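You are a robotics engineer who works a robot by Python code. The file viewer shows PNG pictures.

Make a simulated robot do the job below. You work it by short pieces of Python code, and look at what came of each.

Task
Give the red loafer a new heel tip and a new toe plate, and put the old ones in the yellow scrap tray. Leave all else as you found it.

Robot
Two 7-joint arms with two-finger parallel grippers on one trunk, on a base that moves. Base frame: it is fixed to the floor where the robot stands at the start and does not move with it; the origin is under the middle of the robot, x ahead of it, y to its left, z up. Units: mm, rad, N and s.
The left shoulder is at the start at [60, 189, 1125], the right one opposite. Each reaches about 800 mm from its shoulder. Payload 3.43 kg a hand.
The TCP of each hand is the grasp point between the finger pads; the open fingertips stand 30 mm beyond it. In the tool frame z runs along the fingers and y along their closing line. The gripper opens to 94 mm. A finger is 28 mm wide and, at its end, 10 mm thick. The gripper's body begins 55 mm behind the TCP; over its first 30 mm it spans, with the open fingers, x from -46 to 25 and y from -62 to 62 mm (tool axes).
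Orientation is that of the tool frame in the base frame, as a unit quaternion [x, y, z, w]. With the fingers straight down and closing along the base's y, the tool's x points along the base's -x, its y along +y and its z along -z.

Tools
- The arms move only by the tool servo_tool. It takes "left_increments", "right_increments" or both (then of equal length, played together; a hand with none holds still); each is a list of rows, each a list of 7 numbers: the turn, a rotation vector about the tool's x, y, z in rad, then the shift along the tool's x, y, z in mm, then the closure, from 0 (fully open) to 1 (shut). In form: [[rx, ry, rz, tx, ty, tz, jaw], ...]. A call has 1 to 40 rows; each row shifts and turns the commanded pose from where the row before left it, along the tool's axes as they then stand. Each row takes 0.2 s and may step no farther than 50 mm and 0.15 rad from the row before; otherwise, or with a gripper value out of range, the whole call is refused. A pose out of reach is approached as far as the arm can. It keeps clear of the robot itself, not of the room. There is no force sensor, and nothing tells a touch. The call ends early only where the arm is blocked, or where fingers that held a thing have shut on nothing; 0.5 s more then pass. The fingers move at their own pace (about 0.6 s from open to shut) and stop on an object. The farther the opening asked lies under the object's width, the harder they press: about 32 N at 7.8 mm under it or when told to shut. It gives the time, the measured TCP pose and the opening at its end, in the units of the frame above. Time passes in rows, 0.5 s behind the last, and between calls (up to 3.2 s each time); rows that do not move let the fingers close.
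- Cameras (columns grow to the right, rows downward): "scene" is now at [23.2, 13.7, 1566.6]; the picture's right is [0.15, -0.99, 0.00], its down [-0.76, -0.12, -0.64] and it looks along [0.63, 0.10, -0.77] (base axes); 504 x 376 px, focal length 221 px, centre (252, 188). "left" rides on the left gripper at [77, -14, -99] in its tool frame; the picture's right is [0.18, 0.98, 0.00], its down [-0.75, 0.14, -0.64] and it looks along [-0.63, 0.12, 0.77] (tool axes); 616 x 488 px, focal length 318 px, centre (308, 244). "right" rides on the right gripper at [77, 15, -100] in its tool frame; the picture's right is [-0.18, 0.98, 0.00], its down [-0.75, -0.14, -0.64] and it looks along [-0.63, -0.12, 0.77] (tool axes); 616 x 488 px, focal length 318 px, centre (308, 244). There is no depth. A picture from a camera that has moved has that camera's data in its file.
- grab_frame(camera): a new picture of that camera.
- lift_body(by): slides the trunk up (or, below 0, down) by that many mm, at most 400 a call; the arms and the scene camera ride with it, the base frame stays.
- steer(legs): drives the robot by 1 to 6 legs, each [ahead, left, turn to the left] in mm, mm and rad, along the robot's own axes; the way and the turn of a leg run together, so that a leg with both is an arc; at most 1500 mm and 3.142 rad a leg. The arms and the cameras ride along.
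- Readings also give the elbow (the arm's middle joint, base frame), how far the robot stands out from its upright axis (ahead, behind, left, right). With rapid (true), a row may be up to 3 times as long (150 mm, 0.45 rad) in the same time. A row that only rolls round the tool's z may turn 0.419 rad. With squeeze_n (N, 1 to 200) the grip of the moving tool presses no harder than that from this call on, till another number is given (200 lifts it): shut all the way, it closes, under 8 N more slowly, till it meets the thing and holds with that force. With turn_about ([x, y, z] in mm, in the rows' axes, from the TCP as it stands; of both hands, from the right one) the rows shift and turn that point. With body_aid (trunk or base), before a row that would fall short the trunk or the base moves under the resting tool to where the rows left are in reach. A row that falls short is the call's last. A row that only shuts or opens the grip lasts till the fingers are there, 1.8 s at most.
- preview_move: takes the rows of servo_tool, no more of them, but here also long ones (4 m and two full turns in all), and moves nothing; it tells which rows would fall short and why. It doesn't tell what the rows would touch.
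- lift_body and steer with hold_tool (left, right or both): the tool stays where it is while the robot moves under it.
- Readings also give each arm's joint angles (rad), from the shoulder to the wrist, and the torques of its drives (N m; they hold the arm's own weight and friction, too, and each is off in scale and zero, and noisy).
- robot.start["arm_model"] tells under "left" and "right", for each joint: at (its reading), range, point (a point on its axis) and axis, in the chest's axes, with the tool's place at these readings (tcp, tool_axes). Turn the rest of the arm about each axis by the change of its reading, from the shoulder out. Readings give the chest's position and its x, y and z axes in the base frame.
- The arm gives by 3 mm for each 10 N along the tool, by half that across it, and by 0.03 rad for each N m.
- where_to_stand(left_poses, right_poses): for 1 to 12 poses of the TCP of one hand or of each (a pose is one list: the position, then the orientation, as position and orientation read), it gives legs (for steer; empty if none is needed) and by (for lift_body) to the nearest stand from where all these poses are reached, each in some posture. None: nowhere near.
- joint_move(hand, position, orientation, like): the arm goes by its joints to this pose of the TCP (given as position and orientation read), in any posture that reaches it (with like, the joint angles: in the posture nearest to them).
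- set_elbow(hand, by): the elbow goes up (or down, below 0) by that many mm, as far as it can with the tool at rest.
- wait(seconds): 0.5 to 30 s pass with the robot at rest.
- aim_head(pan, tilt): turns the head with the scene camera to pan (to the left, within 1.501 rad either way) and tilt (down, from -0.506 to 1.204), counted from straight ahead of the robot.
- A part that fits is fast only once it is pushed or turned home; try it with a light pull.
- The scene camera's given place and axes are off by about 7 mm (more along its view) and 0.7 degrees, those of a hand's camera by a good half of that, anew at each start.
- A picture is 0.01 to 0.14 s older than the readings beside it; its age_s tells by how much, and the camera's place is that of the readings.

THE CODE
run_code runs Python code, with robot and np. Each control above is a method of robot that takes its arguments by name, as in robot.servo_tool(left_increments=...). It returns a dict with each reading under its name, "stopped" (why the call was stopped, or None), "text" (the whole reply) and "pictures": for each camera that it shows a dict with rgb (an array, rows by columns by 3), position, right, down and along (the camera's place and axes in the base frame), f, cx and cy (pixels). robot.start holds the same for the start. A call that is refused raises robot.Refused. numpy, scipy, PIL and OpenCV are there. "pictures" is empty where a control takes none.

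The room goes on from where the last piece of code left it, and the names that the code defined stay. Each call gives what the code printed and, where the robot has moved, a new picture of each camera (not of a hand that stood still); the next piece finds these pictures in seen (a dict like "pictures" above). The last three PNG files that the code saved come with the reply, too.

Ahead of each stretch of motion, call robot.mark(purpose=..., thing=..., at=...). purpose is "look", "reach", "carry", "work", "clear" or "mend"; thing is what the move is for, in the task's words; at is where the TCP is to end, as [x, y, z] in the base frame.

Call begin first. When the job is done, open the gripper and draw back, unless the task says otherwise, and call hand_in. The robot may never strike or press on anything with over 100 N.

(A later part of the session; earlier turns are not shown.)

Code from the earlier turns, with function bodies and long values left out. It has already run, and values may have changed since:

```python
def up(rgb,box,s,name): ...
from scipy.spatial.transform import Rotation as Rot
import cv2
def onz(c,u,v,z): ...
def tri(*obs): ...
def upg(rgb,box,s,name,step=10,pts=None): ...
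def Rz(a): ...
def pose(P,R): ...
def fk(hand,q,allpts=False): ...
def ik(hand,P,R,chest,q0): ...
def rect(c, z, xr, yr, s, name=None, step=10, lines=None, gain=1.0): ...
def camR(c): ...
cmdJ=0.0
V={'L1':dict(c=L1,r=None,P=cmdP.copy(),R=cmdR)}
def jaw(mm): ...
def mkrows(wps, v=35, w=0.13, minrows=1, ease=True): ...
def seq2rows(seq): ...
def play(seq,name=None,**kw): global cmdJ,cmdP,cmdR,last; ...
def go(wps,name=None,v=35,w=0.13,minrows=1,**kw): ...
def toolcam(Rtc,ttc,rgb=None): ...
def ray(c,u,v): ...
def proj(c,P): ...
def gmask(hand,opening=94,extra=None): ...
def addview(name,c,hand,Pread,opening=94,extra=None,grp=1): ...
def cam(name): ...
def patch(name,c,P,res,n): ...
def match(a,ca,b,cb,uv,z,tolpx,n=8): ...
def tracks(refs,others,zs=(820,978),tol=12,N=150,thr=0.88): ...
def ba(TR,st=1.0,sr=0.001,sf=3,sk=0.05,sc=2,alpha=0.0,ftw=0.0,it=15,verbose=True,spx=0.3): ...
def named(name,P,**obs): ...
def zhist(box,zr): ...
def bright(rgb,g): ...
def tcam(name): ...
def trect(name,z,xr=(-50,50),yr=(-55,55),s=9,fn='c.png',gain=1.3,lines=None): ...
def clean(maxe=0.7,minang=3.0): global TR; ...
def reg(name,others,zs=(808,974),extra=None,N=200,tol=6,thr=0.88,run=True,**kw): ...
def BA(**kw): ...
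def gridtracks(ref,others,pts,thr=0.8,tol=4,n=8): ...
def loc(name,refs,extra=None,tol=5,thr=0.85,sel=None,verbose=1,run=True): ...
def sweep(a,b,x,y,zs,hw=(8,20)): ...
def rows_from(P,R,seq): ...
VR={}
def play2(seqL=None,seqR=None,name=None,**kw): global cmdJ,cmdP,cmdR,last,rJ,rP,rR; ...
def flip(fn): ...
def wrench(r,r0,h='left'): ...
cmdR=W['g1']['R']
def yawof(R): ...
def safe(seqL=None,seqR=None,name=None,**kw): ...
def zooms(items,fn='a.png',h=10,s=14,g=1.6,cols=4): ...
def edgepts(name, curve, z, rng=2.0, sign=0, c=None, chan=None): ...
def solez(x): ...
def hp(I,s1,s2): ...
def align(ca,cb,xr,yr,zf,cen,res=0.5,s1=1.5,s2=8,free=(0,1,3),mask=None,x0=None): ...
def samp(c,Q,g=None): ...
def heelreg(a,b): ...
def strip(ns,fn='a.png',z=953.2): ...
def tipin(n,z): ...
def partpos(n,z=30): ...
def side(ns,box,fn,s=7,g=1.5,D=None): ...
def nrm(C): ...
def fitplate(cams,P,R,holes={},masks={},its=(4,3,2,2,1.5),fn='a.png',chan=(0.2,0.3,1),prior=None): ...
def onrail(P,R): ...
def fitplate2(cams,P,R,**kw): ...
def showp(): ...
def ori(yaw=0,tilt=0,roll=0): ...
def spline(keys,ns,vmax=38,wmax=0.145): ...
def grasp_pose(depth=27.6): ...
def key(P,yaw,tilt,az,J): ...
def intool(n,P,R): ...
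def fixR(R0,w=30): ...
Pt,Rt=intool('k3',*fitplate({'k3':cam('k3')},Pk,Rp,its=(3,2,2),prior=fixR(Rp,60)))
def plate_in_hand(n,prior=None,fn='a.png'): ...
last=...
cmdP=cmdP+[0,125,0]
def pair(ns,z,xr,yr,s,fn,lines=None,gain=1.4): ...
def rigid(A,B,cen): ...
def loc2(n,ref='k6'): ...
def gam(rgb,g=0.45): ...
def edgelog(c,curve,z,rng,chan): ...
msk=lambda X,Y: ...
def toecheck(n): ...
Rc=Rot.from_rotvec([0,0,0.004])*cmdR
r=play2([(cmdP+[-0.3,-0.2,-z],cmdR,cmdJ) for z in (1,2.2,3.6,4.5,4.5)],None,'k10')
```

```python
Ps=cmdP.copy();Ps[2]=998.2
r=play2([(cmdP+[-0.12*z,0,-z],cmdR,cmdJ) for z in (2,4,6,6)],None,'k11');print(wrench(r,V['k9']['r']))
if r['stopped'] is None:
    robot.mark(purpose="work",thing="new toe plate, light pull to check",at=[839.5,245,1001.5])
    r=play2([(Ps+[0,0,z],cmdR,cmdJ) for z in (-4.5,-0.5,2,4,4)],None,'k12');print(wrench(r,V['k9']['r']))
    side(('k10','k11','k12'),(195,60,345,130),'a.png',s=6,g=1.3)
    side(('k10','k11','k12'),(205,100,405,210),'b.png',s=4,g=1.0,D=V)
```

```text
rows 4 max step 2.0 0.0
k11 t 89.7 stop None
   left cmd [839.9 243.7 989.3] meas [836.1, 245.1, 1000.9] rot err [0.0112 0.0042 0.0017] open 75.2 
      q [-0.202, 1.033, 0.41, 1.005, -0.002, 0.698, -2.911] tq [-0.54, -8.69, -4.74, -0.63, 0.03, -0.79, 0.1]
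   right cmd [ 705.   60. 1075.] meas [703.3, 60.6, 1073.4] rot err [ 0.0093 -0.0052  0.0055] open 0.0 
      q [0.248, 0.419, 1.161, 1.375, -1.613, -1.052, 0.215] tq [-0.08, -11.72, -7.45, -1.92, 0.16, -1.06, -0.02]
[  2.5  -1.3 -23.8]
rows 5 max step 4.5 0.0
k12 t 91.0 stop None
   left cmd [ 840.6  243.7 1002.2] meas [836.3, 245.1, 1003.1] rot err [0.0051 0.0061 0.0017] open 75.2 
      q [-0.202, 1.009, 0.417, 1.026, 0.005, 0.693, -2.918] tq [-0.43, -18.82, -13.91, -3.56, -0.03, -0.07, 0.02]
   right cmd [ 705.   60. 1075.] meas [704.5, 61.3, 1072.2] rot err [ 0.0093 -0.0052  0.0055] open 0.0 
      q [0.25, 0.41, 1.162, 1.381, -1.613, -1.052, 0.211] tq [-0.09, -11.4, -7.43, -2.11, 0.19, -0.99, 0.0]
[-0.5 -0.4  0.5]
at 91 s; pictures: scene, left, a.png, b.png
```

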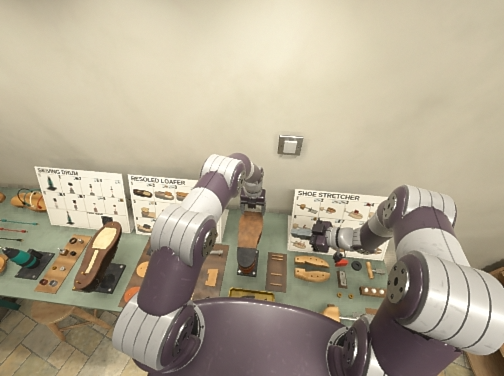

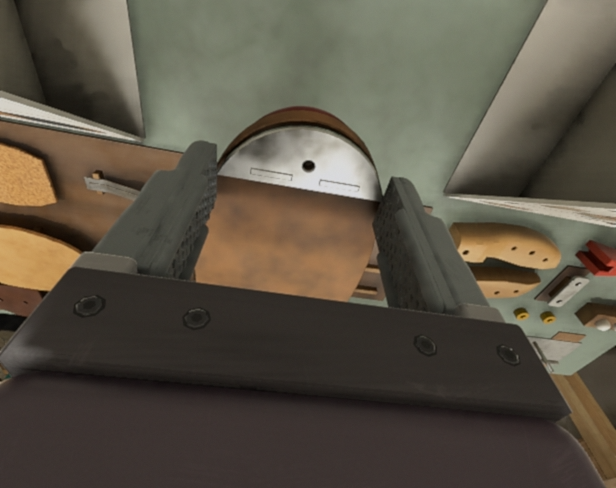

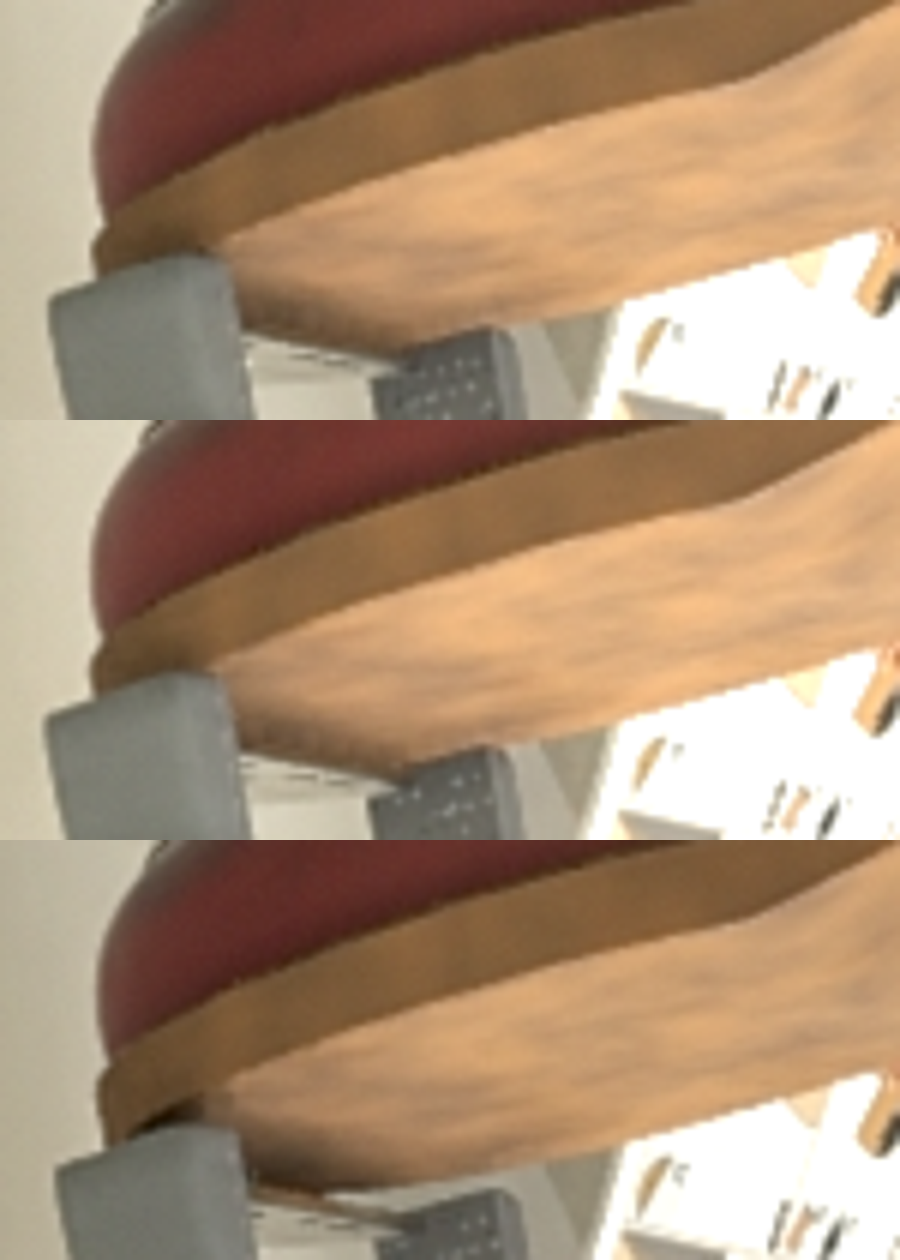

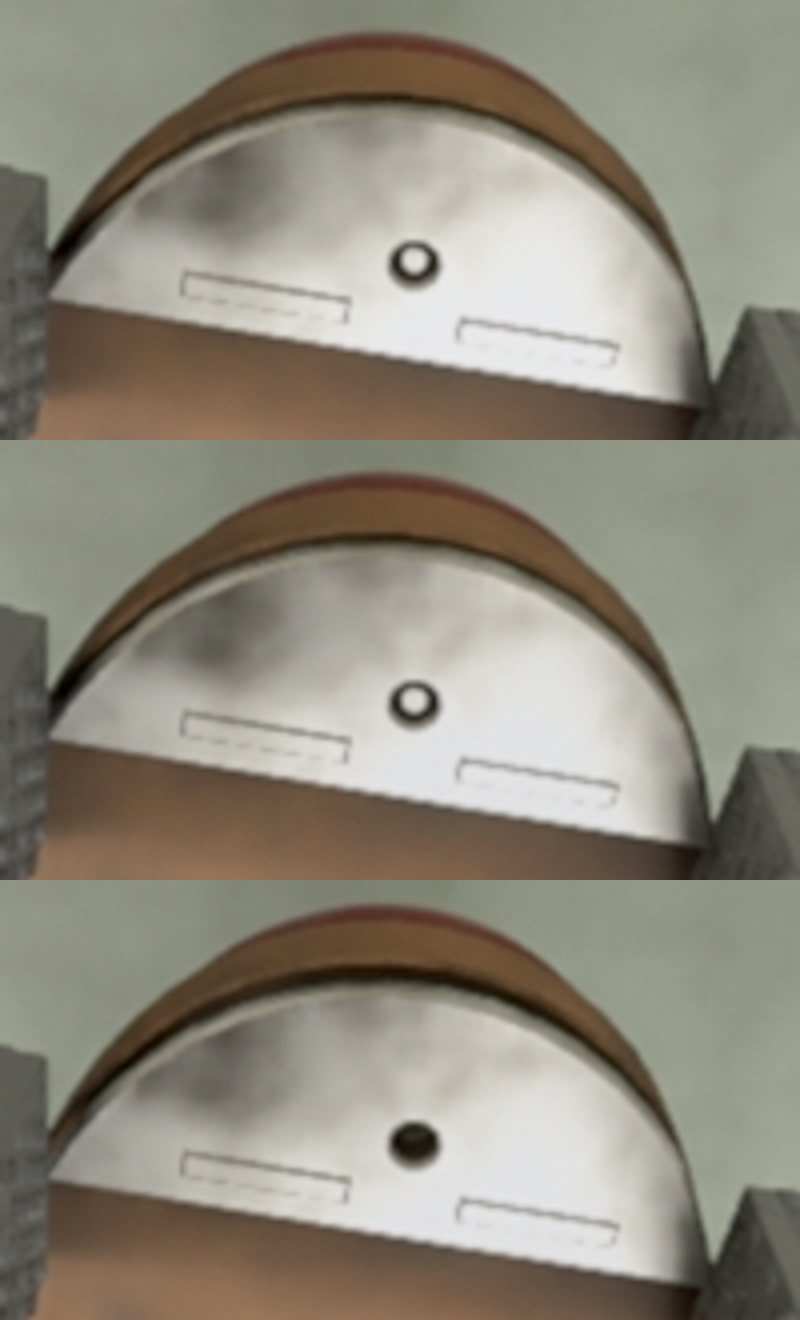

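```python
def shift(a,b,box,D=V):
    A=cv2.cvtColor(D[a]['c']['rgb'],cv2.COLOR_RGB2GRAY).astype(np.float32);B=cv2.cvtColor(D[b]['c']['rgb'],cv2.COLOR_RGB2GRAY).astype(np.float32)
    f=lambda I:cv2.GaussianBlur(I,(0,0),0.7)-cv2.GaussianBlur(I,(0,0),2.0);A=f(A);B=f(B)
    M=np.array([[1,0,box[0]],[0,1,box[1]]],np.float32)
    try:
        cc,M=cv2.findTransformECC(A[box[1]:box[3],box[0]:box[2]].copy(),B,M,cv2.MOTION_TRANSLATION,(3,60,1e-5),None,1);return (M[:,2]-box[:2]).round(2)
    except Exception as e: return None
for n in('k6','k7','k8','k10','k11','k12'):
    print(n,'ribL',shift('k9',n,(246,163,297,179)),'ribR',shift('k9',n,(315,175,364,191)),'fingerA',shift('k9',n,(190,136,220,160)),'fingerB',shift('k9',n,(385,170,420,195)),'body',shift('k9',n,(170,300,220,335)))
for n in('k10','k11','k12'):
    print(n,'R cam: toe',shift('k9',n,(205,20,300,98),VR),'heel',shift('k9',n,(400,5,450,50),VR),'poster',shift('k9',n,(0,100,45,240),VR),'black shoe',shift('k9',n,(450,90,550,135),VR),'near finger',shift('k9',n,(200,128,243,160),VR),'far finger',shift('k9',n,(255,128,290,160),VR))
zooms([('k9',308.5,166.4),('k10',308.5,166.4),('k11',308.5,166.4),('k12',308.5,166.4),('g3',303.3,170),('g4',297.6,189),('g5',297,188),('g6',296.5,188)],g=1.0)
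```

```text
k6 ribL [0. 0.] ribR [-0.   -0.02] fingerA [0.1  0.15] fingerB [9.57 3.08] body [-0.13  0.04]
k7 ribL [0.01 0.02] ribR [0.02 0.  ] fingerA [-0.2  -0.05] fingerB [-0.03 -0.01] body [-0.  0.]
k8 ribL [-0.01 -0.01] ribR [-0.   -0.01] fingerA [-0.26 -0.03] fingerB [-0.01  0.01] body [-0.07  0.01]
k10 ribL [-0.01  0.01] ribR [-0.02  0.  ] fingerA [-0.15 -0.04] fingerB [-0.02 -0.01] body [0.01 0.  ]
k11 ribL [-0.02 -0.  ] ribR [ 0.01 -0.01] fingerA [-0.14 -0.05] fingerB [-0.02 -0.01] body [-0.01  0.02]
k12 ribL [-0.01  0.01] ribR [ 0.   -0.01] fingerA [-0.18 -0.04] fingerB [-0.02  0.01] body [-0.03  0.01]
k10 R cam: toe [-0.73 -0.03] heel [-1.79  0.56] poster [-0.38 -0.27] black shoe [-0.26 -0.06] near finger [-0.77 -2.79] far finger [-0.21 -1.16]
k11 R cam: toe [-1.19 -0.17] heel [-2.61  0.61] poster [-0.9  -0.59] black shoe [-0.57 -0.03] near finger [-1.28 -2.79] far finger [-0.6  -1.53]
k12 R cam: toe [-0.21 -0.01] heel [-0.92  0.11] poster [ 0.03 -0.3 ] black shoe [-0.01 -0.08] near finger [0.67 2.45] far finger [0.37 1.06]
at 91 s; pictures: a.png
```

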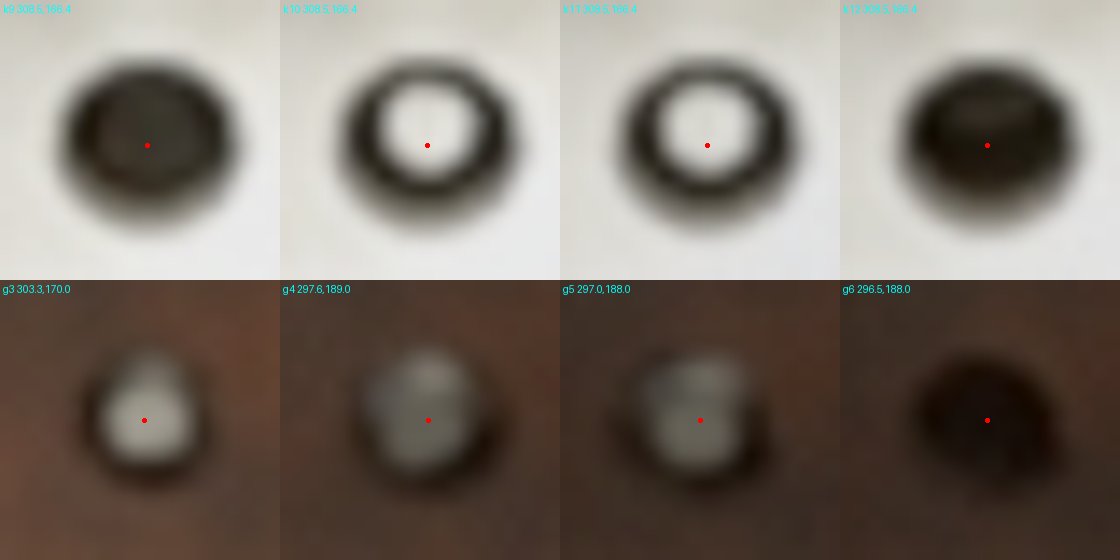

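```python
robot.mark(purpose="mend",thing="new toe plate, seat it fully",at=[839.5,245,999.5])
r=play2([(Ps+[0.2,0,z],cmdR,cmdJ) for z in (2.6,1.2,0,-0.5,-0.5)],None,'k13');print(wrench(r,V['k9']['r']))
print('rib',shift('k9','k13',(246,163,297,179)),'hole',shift('k10','k13',(301,159,316,174)))
zooms([('k9',308.5,166.4),('k10',308.5,166.4),('k13',308.5,166.4)],g=1.0)
```

```text
rows 5 max step 1.4 0.0
k13 t 92.1 stop None
   left cmd [840.8 243.7 997.7] meas [837.2, 244.0, 1000.7] rot err [0.0051 0.0061 0.0017] open 75.2 
      q [-0.202, 1.019, 0.417, 1.018, 0.005, 0.689, -2.918] tq [-0.29, -18.25, -14.2, -3.47, -0.11, -0.24, 0.08]
   right cmd [ 705.   60. 1075.] meas [704.3, 61.3, 1072.1] rot err [ 0.0093 -0.0052  0.0055] open 0.0 
      q [0.25, 0.412, 1.162, 1.381, -1.613, -1.052, 0.211] tq [0.19, -10.96, -7.89, -1.95, 0.15, -0.98, -0.03]
[ 0.4 -0.2 -0.8]
rib [-0.   -0.02] hole [0.06 0.22]
at 92 s; pictures: scene, left, a.png
```

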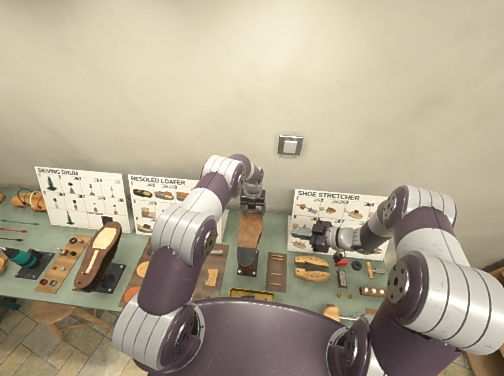

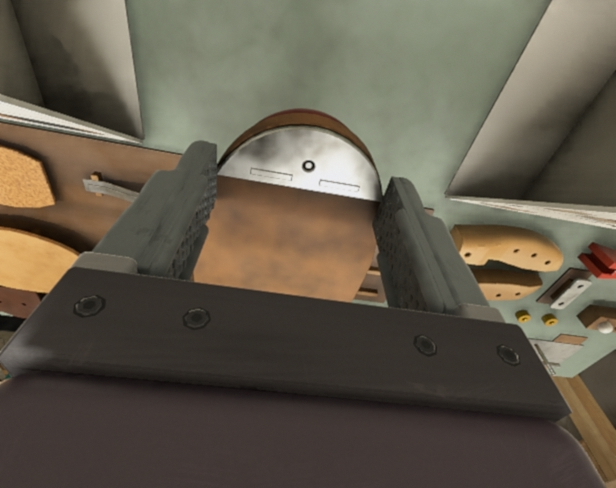

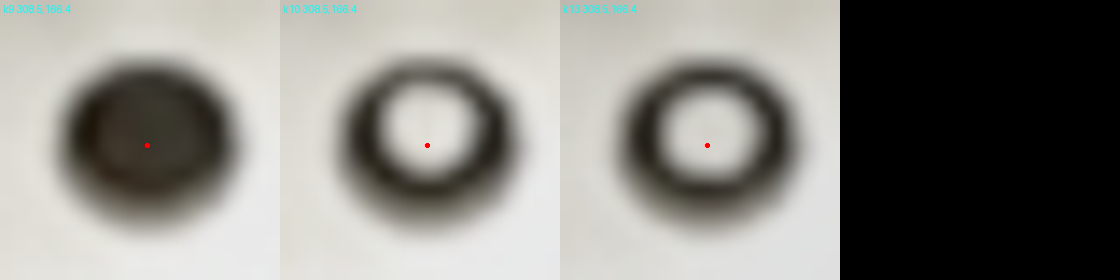

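```python
P=cmdP.copy()
r=play2([(P,cmdR,jaw(72)),(P+[0,0,0.5],cmdR,jaw(79)),(P+[0,0,0.5],cmdR,jaw(79)),(P+[0,0,1.5],cmdR,jaw(79)),(P+[0,0,1.5],cmdR,jaw(79))],None,'k14');print(wrench(r,V['k9']['r']))
def cmpk(a,b):
    print(a,b,'ribL',shift(a,b,(246,163,297,179)),'ribR',shift(a,b,(315,175,364,191)),'sole',shift(a,b,(230,215,350,270)),'toe tip',shift(a,b,(265,102,345,120)))
    print('   R cam: toe',shift(a,b,(205,20,300,98),VR),'poster',shift(a,b,(0,100,45,240),VR),'hand',shift(a,b,(190,150,250,260),VR))
cmpk('k13','k14')
zooms([('k13',308.5,166.4),('k14',308.5,166.4),('g3',303.3,170),('g5',297,188)],g=1.0)
side(('k13','k14'),(205,100,405,210),'b.png',s=5,g=1.0,D=V)
side(('k13','k14'),(195,85,315,145),'c.png',s=8,g=1.3)
```

```text
rows 5 max step 1.0 0.0
k14 t 93.3 stop None
   left cmd [840.8 243.7 999.2] meas [837.0, 244.4, 1000.9] rot err [0.0072 0.0021 0.0037] open 79.4 
      q [-0.201, 1.014, 0.421, 1.025, 0.003, 0.681, -2.918] tq [-0.45, -18.41, -13.37, -3.38, 0.01, -0.3, 0.02]
   right cmd [ 705.   60. 1075.] meas [704.5, 61.4, 1072.0] rot err [ 0.0093 -0.0052  0.0055] open 0.0 
      q [0.25, 0.412, 1.162, 1.381, -1.613, -1.052, 0.211] tq [0.22, -11.73, -7.47, -1.97, 0.15, -1.06, -0.04]
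[ 0.3 -0.7 -1.4]
k13 k14 ribL [2.88 0.86] ribR [2.25 0.67] sole [1.35 0.25] toe tip [1.86 0.47]
   R cam: toe [-0.18 -0.03] poster [-0.12  0.15] hand [0.32 0.42]
at 93 s; pictures: scene, left, a.png, b.png, c.png
```

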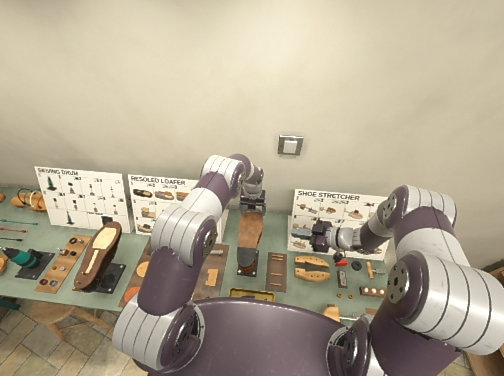

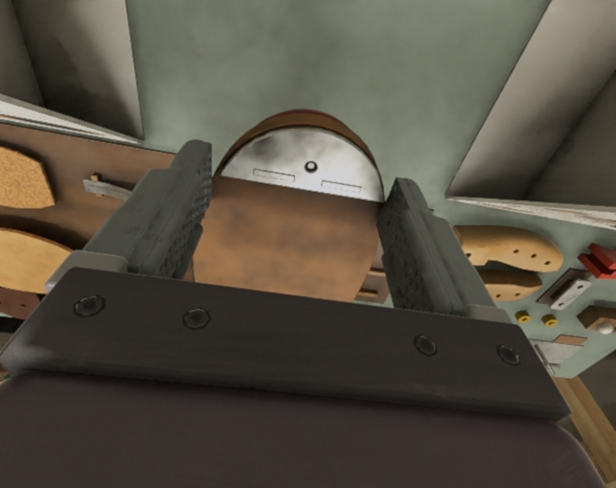

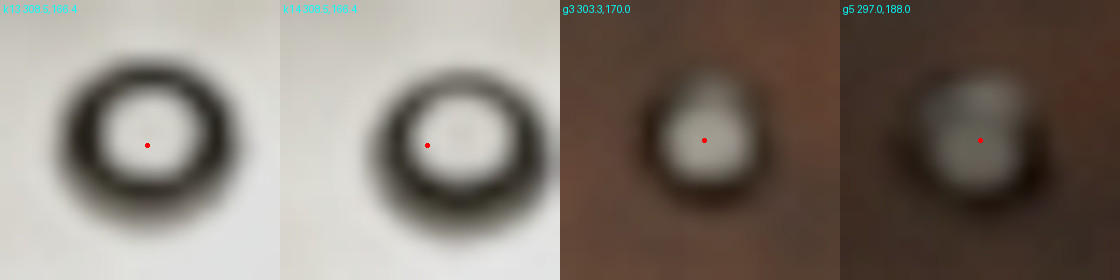

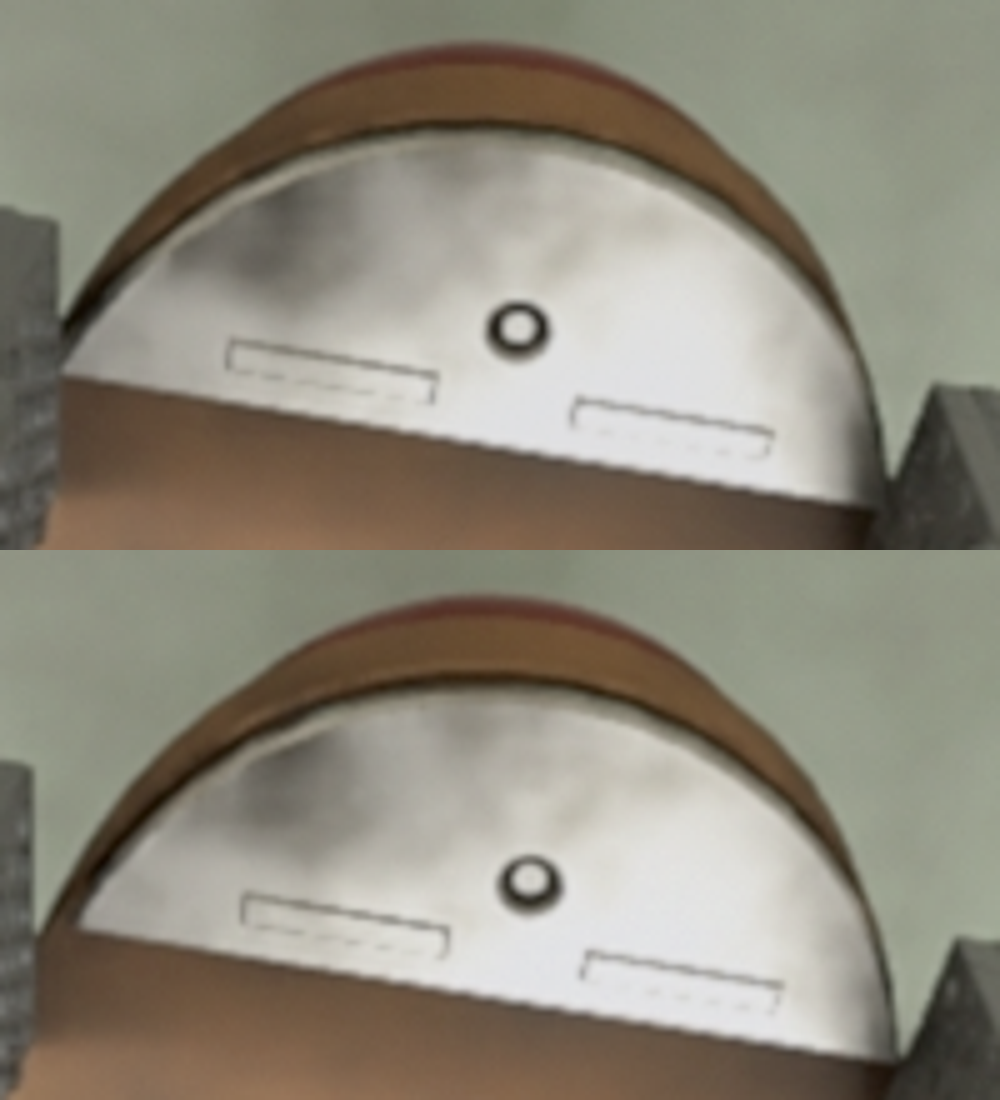

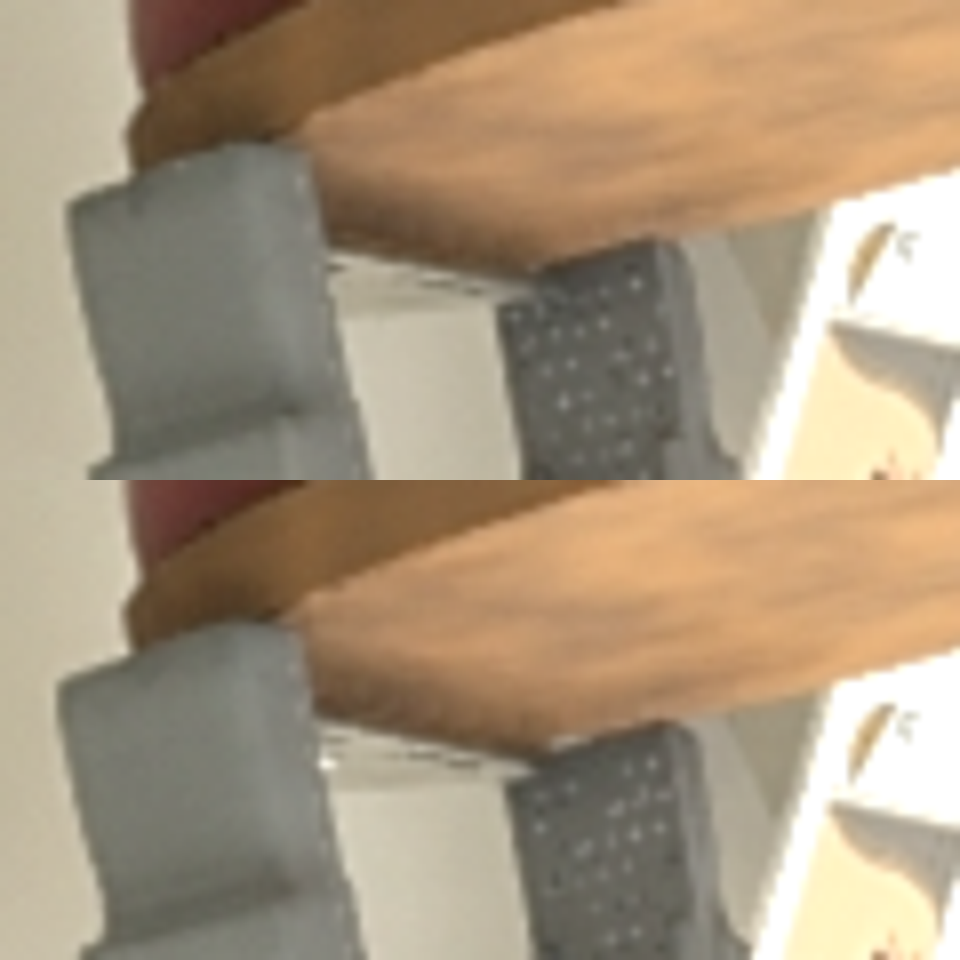

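```python
P=cmdP+[0,-0.9,0.7]
r=play2([(P,cmdR,cmdJ),(P,cmdR,cmdJ),(P,cmdR,jaw(76)),(P,cmdR,jaw(72)),(P,cmdR,jaw(66)),(P,cmdR,jaw(66))],None,'k15');print(wrench(r,V['k9']['r']))
cmpk('k13','k15')
for n in('k13','k14','k15'): plate_in_hand(n,prior=fixR(Rt,60),fn='c.png')
zooms([('k13',308.5,166.4),('k14',310.5,166.4),('k15',308.5,166.4)],g=1.0)
side(('k13','k15'),(205,100,405,210),'b.png',s=5,g=1.0,D=V)
side(('k13','k15'),(195,85,315,145),'c.png',s=8,g=1.3)
```

```text
rows 6 max step 1.1 0.0
k15 t 95.0 stop None
   left cmd [840.8 242.8 999.9] meas [836.5, 243.8, 1000.4] rot err [0.0052 0.0041 0.0037] open 74.9 
      q [-0.204, 1.014, 0.417, 1.023, 0.005, 0.686, -2.915] tq [0.05, -18.92, -13.92, -3.63, -0.11, -0.12, 0.08]
   right cmd [ 705.   60. 1075.] meas [704.5, 61.4, 1072.0] rot err [ 0.0093 -0.0052  0.0055] open 0.0 
      q [0.25, 0.412, 1.162, 1.381, -1.613, -1.052, 0.211] tq [0.09, -11.44, -7.77, -1.66, 0.17, -1.02, -0.05]
[-0.1  0.4  0.5]
k13 k15 ribL [-0.15  0.44] ribR None sole [-1.58 -1.2 ] toe tip [-1.62 -0.38]
   R cam: toe [-0.15  0.04] poster [0.01 0.16] hand [-0.38  1.72]
rms 0.02 n 240 sd [0.093 0.069 0.207 0.001 0.001 0.001]
k13 cR [  1.52 -37.41  26.78] cL [ 1.52 38.19 26.87] apex [27.85  0.31 27.16] hole [12.95  1.26 26.97] rot [ 0.06 -0.72 -0.19]
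rms 0.03 n 243 sd [0.087 0.061 0.208 0.001 0.001 0.001]
k14 cR [  1.07 -36.33  27.31] cL [ 1.08 39.27 27.41] apex [27.4   1.38 27.69] hole [12.5   2.33 27.5 ] rot [ 0.07 -0.72 -0.2 ]
rms 0.0 n 230 sd [0.164 0.092 0.439 0.001 0.001 0.001]
k15 cR [  0.54 -36.76  30.12] cL [ 0.51 38.84 30.18] apex [26.85  0.96 30.48] hole [11.95  1.91 30.29] rot [ 0.05 -0.72 -0.16]
at 95 s; pictures: scene, left, a.png, b.png, c.png
```

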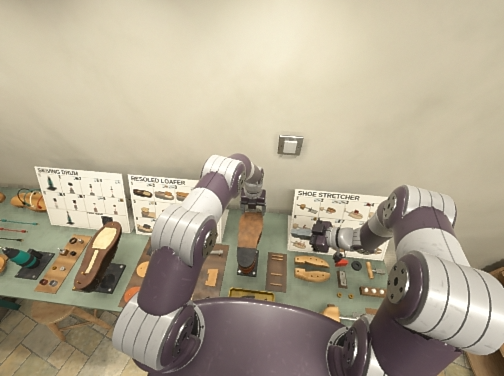

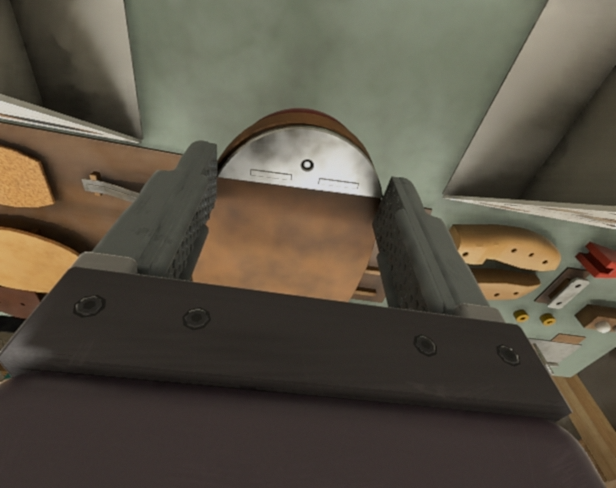

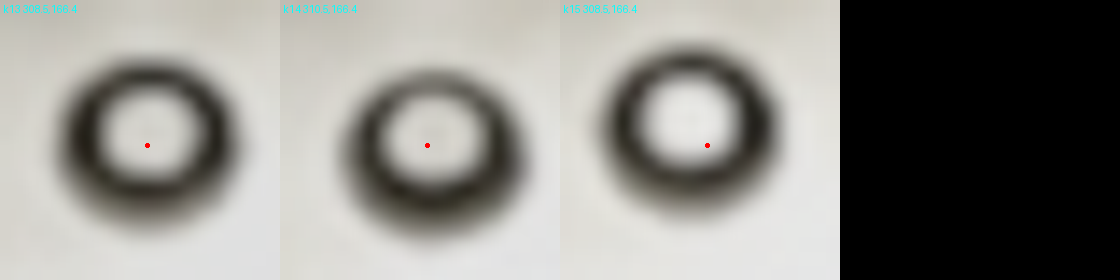

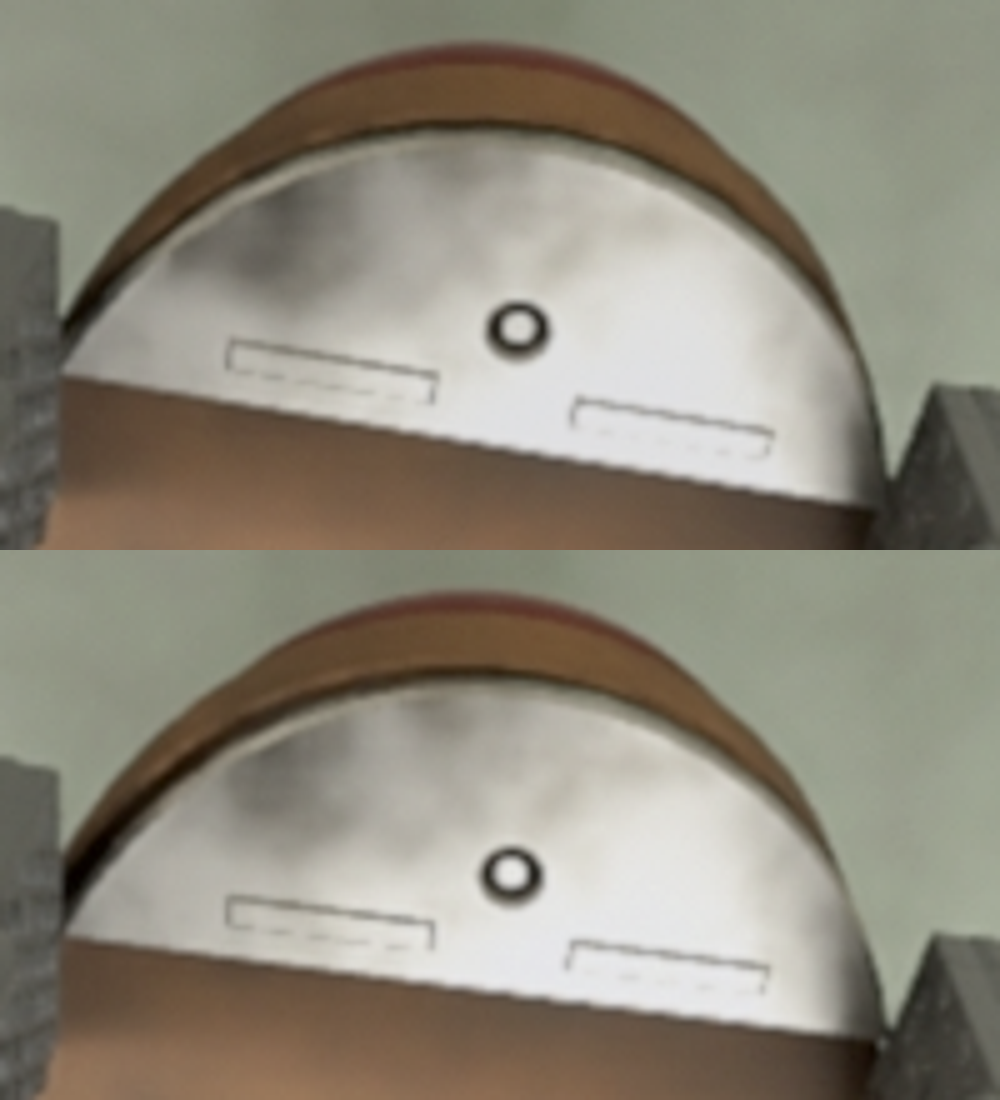

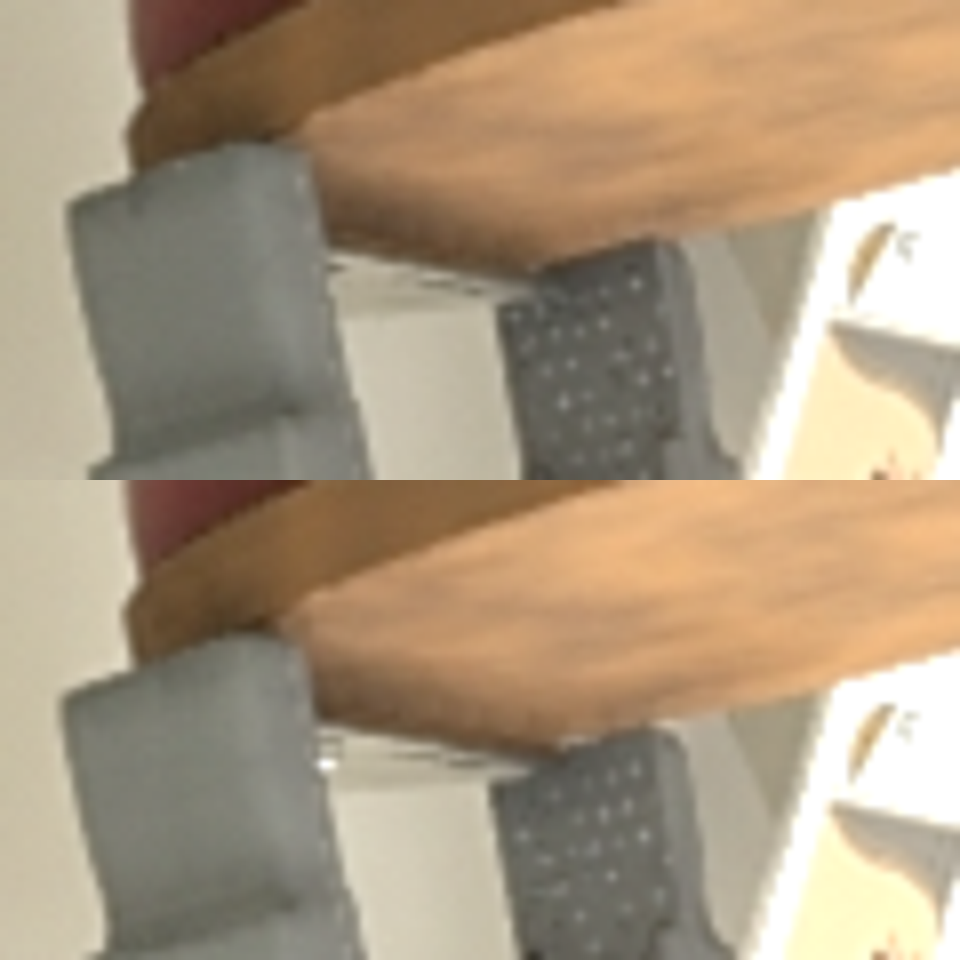

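```python
def edgeyaw(n,z):
    E=edgepts(n,[(1.0,y) for y in np.linspace(-33,33,23)],z,3.0)
    k=np.polyfit(E[:,1],E[:,0],1);return round(float(np.degrees(np.arctan(k[0]))),2),round(float(k[1]),2)
for n,z in(('k9',27.4),('k13',27.4),('k14',27.9),('k15',28.8)): print(n,edgeyaw(n,z))
loc2('k15')
# sole outline symmetry about the plate edge: distance from each corner to the sole edge
c=dict(cam('k15'));c['rgb']=gam(c['rgb'],0.7)
rect(c,971.8,(815,878),(195,295),12,'a.png')
for n in('k7','k9','k15'): print(n,align(cam('L1'),cam(n),(755,822),(195,295),lambda x:969,(851,244),s1=1.5,s2=8,mask=lambda X,Y:(np.abs(Y-243)<36)&(X<815)&(X>762)))
for n in('L1','g3'):
    E=edgepts(None,[(840.5+(1.8 if n=='g3' else 0)-(y-244)*0.03,y) for y in np.linspace(212,278,23)],971.5,2.0,c=cam(n));print(n,'old edge yaw',-np.degrees(np.polyfit(E[:,1],E[:,0],1)[0]).round(2))
print(last['text'].split('\n')[13:15])
```

```text
k9 (0.42, 1.27)
k13 (0.42, 1.27)
k14 (0.43, 0.82)
k15 (2.84, 0.88)
matched 21
kept 318 of 318
k15 [ 839.49  243.51 1000.94] [ 0.1 -0.6 -0.3] [-0.2  0.4  0.4] -cmd [-1.4  0.8  1. ] [-178.36    0.1    -0.07] 21
hole - stud [ 0.65 -1.41  1.52]
k7 (array([0.68, 1.  , 0.45]), 0.811)
k9 (array([ 1.05,  0.04, -0.66]), 0.31)
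k15 (array([ 1.35, -2.45, -1.85]), 0.316)
L1 old edge yaw 1.9
g3 old edge yaw 2.43
["left joints allow a turn about the tool's z of: [0.0, -5.934]", 'trunk travel left (down, up): [-895.0, 95.0]']
at 95 s; pictures: a.png
```

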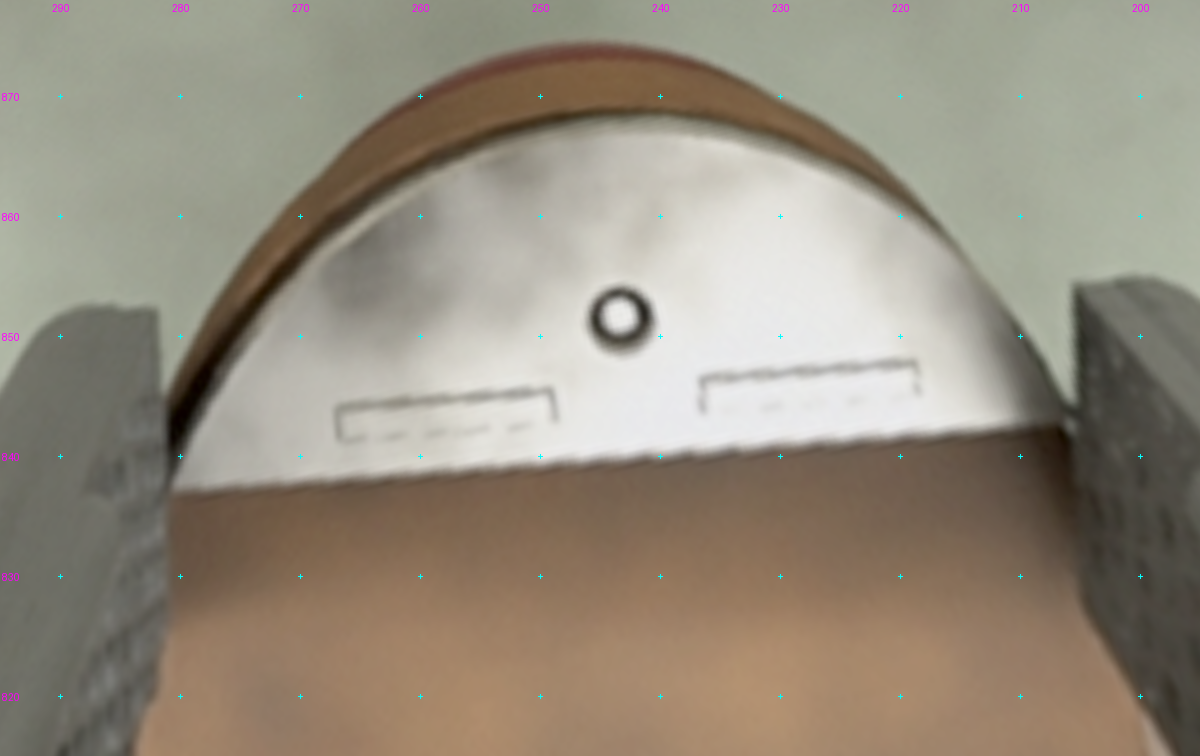

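```python
robot.mark(purpose="work",thing="new toe plate, press home",at=[839.5,244.5,1000.8])
piv=cmdP+cmdR.apply([12.3,0.7,0])
def turned(a,dz): return (piv+Rz(a).apply(cmdP-piv)+[0,0.2,dz],Rz(a)*cmdR,cmdJ)
r=safe([turned(-1.3,0),turned(-2.6,0),turned(-2.6,-0.8),turned(-2.6,-2),turned(-2.6,-2)],None,'k16');print(wrench(r,V['k9']['r']))
loc2('k16');print(edgeyaw('k16',28.8));cmpk('k15','k16')
zooms([('k13',308.5,166.4),('k15',307.3,165),('k16',307.3,165)],g=1.0)
side(('k15','k16'),(205,100,405,210),'b.png',s=5,g=1.0,D=V)
```

```text
rows 5 max step 1.2 0.023
rows 5 max step 1.2 0.023
k16 t 96.3 stop None
   left cmd [840.9 243.5 997.9] meas [836.3, 245.6, 1000.1] rot err [ 0.0053  0.0058 -0.0009] open 74.9 
      q [-0.202, 1.023, 0.415, 1.016, 0.005, 0.693, -2.967] tq [0.14, -17.75, -13.89, -3.46, -0.12, -0.6, 0.06]
   right cmd [ 705.   60. 1075.] meas [704.3, 61.2, 1072.0] rot err [ 0.0093 -0.0052  0.0055] open 0.0 
      q [0.25, 0.412, 1.162, 1.379, -1.613, -1.052, 0.211] tq [0.13, -11.43, -7.69, -1.93, 0.15, -1.03, 0.07]
[ 2.1  0.  -3.1]
matched 15
kept 318 of 318
k16 [839.43 244.44 999.62] [ 0.3 -0.9  0. ] [-0.1 -0.5 -0.6] -cmd [-1.4  0.9  1.7] [178.78   0.29  -0.01] 14
hole - stud [ 0.47 -1.11  0.16]
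(2.84, 0.86)
k15 k16 ribL [-0.11  0.02] ribR [-0.05  0.02] sole [4.69 1.62] toe tip [2.26 0.71]
   R cam: toe [-0.1  -0.06] poster [ 0.04 -0.02] hand None
at 96 s; pictures: scene, a.png, b.png
```

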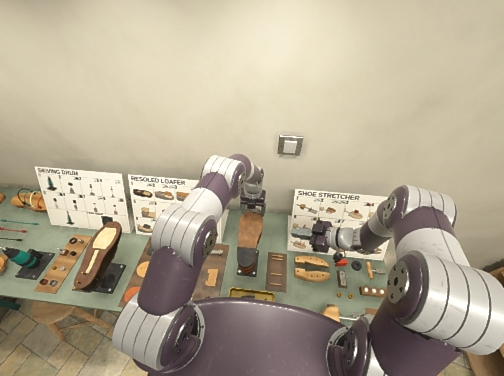

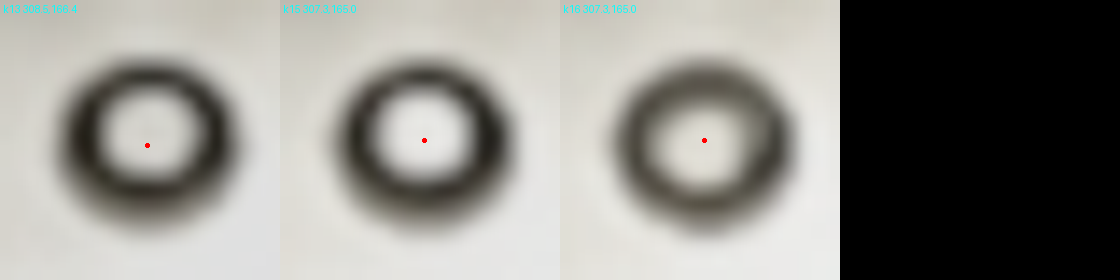

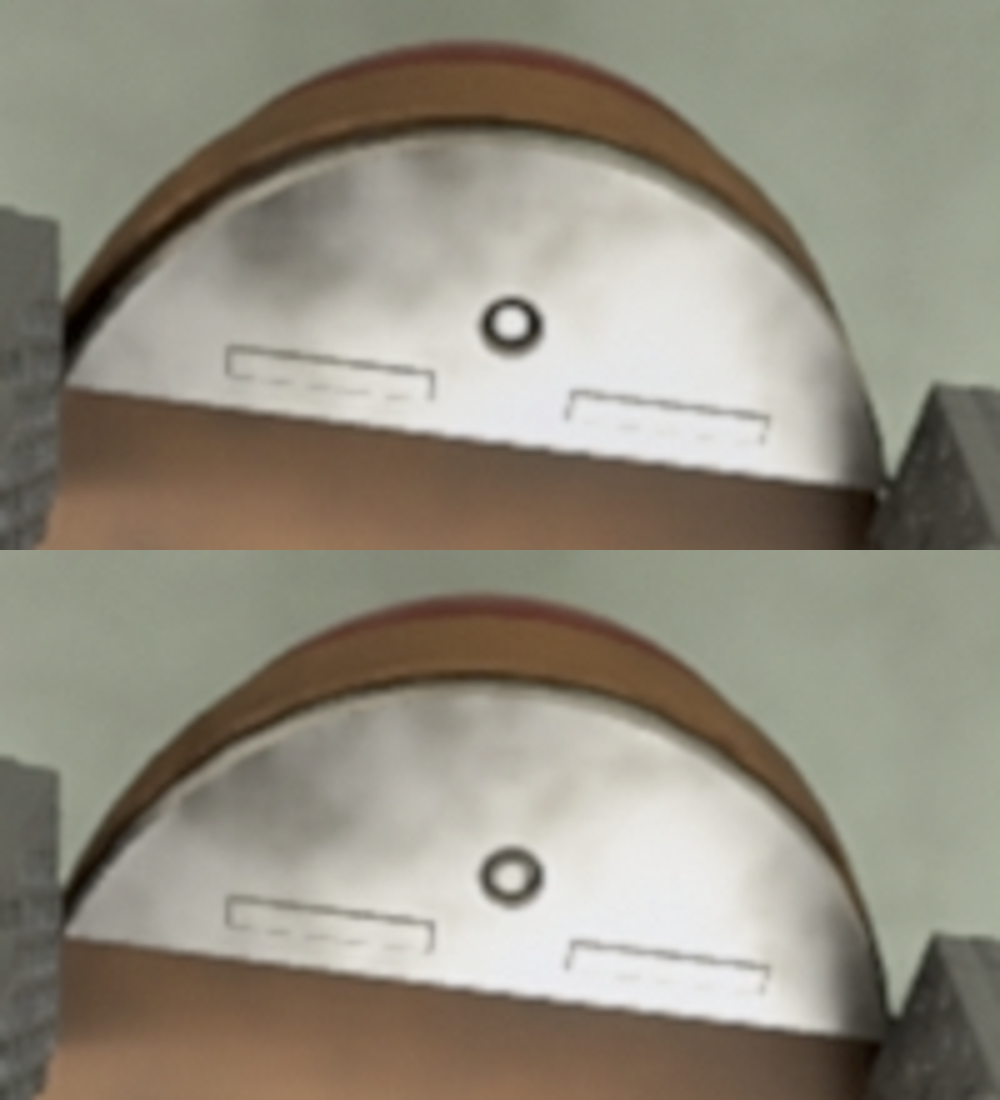

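```python
Ps=cmdP.copy()
r=play2([(Ps+[-0.12*z,0,-z],cmdR,cmdJ) for z in (2,4.5,7,7)],None,'k17');print(wrench(r,V['k9']['r']))
cmpk('k16','k17')
if r['stopped'] is None:
    robot.mark(purpose="work",thing="new toe plate, light pull to check",at=[839.5,244.5,1000.5])
    r=play2([(Ps+[0,0,z],cmdR,cmdJ) for z in (-3.5,0,1.8,3.2,3.2)],None,'k18');print(wrench(r,V['k9']['r']))
    cmpk('k16','k18');cmpk('k17','k18')
    zooms([('k15',307.3,165),('k16',307.3,165),('k17',307.3,165),('k18',307.3,165)],g=1.0)
    side(('k16','k17','k18'),(195,60,345,130),'b.png',s=6,g=1.3)
```

```text
rows 4 max step 2.5 0.0
k17 t 97.1 stop None
   left cmd [840.  243.5 990.9] meas [836.2, 245.5, 1000.0] rot err [ 0.0053  0.0038 -0.0009] open 74.9 
      q [-0.202, 1.03, 0.412, 1.009, 0.003, 0.693, -2.965] tq [-0.9, -10.73, -6.52, -0.97, -0.08, -0.69, 0.11]
   right cmd [ 705.   60. 1075.] meas [703.9, 60.7, 1072.7] rot err [ 0.0087 -0.0057  0.0033] open 0.0 
      q [0.248, 0.417, 1.161, 1.377, -1.613, -1.052, 0.213] tq [0.13, -10.92, -7.92, -1.94, 0.19, -1.02, 0.02]
[  2.   -1.4 -19.2]
k16 k17 ribL [-0.03  0.02] ribR [-0.13  0.06] sole [0.08 0.17] toe tip [0.08 0.15]
   R cam: toe [-0.63 -0.19] poster [-0.9  -0.38] hand [-0.6  -0.35]
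rows 5 max step 3.6 0.0
k18 t 98.2 stop None
   left cmd [ 840.9  243.5 1001.1] meas [835.4, 245.5, 999.8] rot err [ 0.0053  0.0058 -0.0009] open 74.9 
      q [-0.204, 1.014, 0.419, 1.025, 0.002, 0.686, -2.964] tq [-0.77, -20.88, -16.35, -4.63, -0.03, -0.13, 0.13]
   right cmd [ 705.   60. 1075.] meas [703.8, 61.3, 1071.5] rot err [ 0.0051 -0.0037  0.001 ] open 0.0 
      q [0.25, 0.41, 1.162, 1.382, -1.613, -1.052, 0.209] tq [0.13, -11.98, -7.43, -1.5, 0.16, -1.04, -0.06]
[-0.1 -0.9  5.1]
k16 k18 ribL [-0.08  0.03] ribR [-0.12  0.06] sole [ 0.07 -0.02] toe tip [ 0.12 -0.06]
   R cam: toe [ 0.71 -0.15] poster [-0.08  0.  ] hand [0.81 0.14]
k17 k18 ribL [-0.08  0.03] ribR [-0.02  0.01] sole [ 0.08 -0.16] toe tip [ 0.07 -0.21]
   R cam: toe [1.4  0.07] poster [0.82 0.38] hand [1.44 0.45]
at 98 s; pictures: scene, a.png, b.png
```

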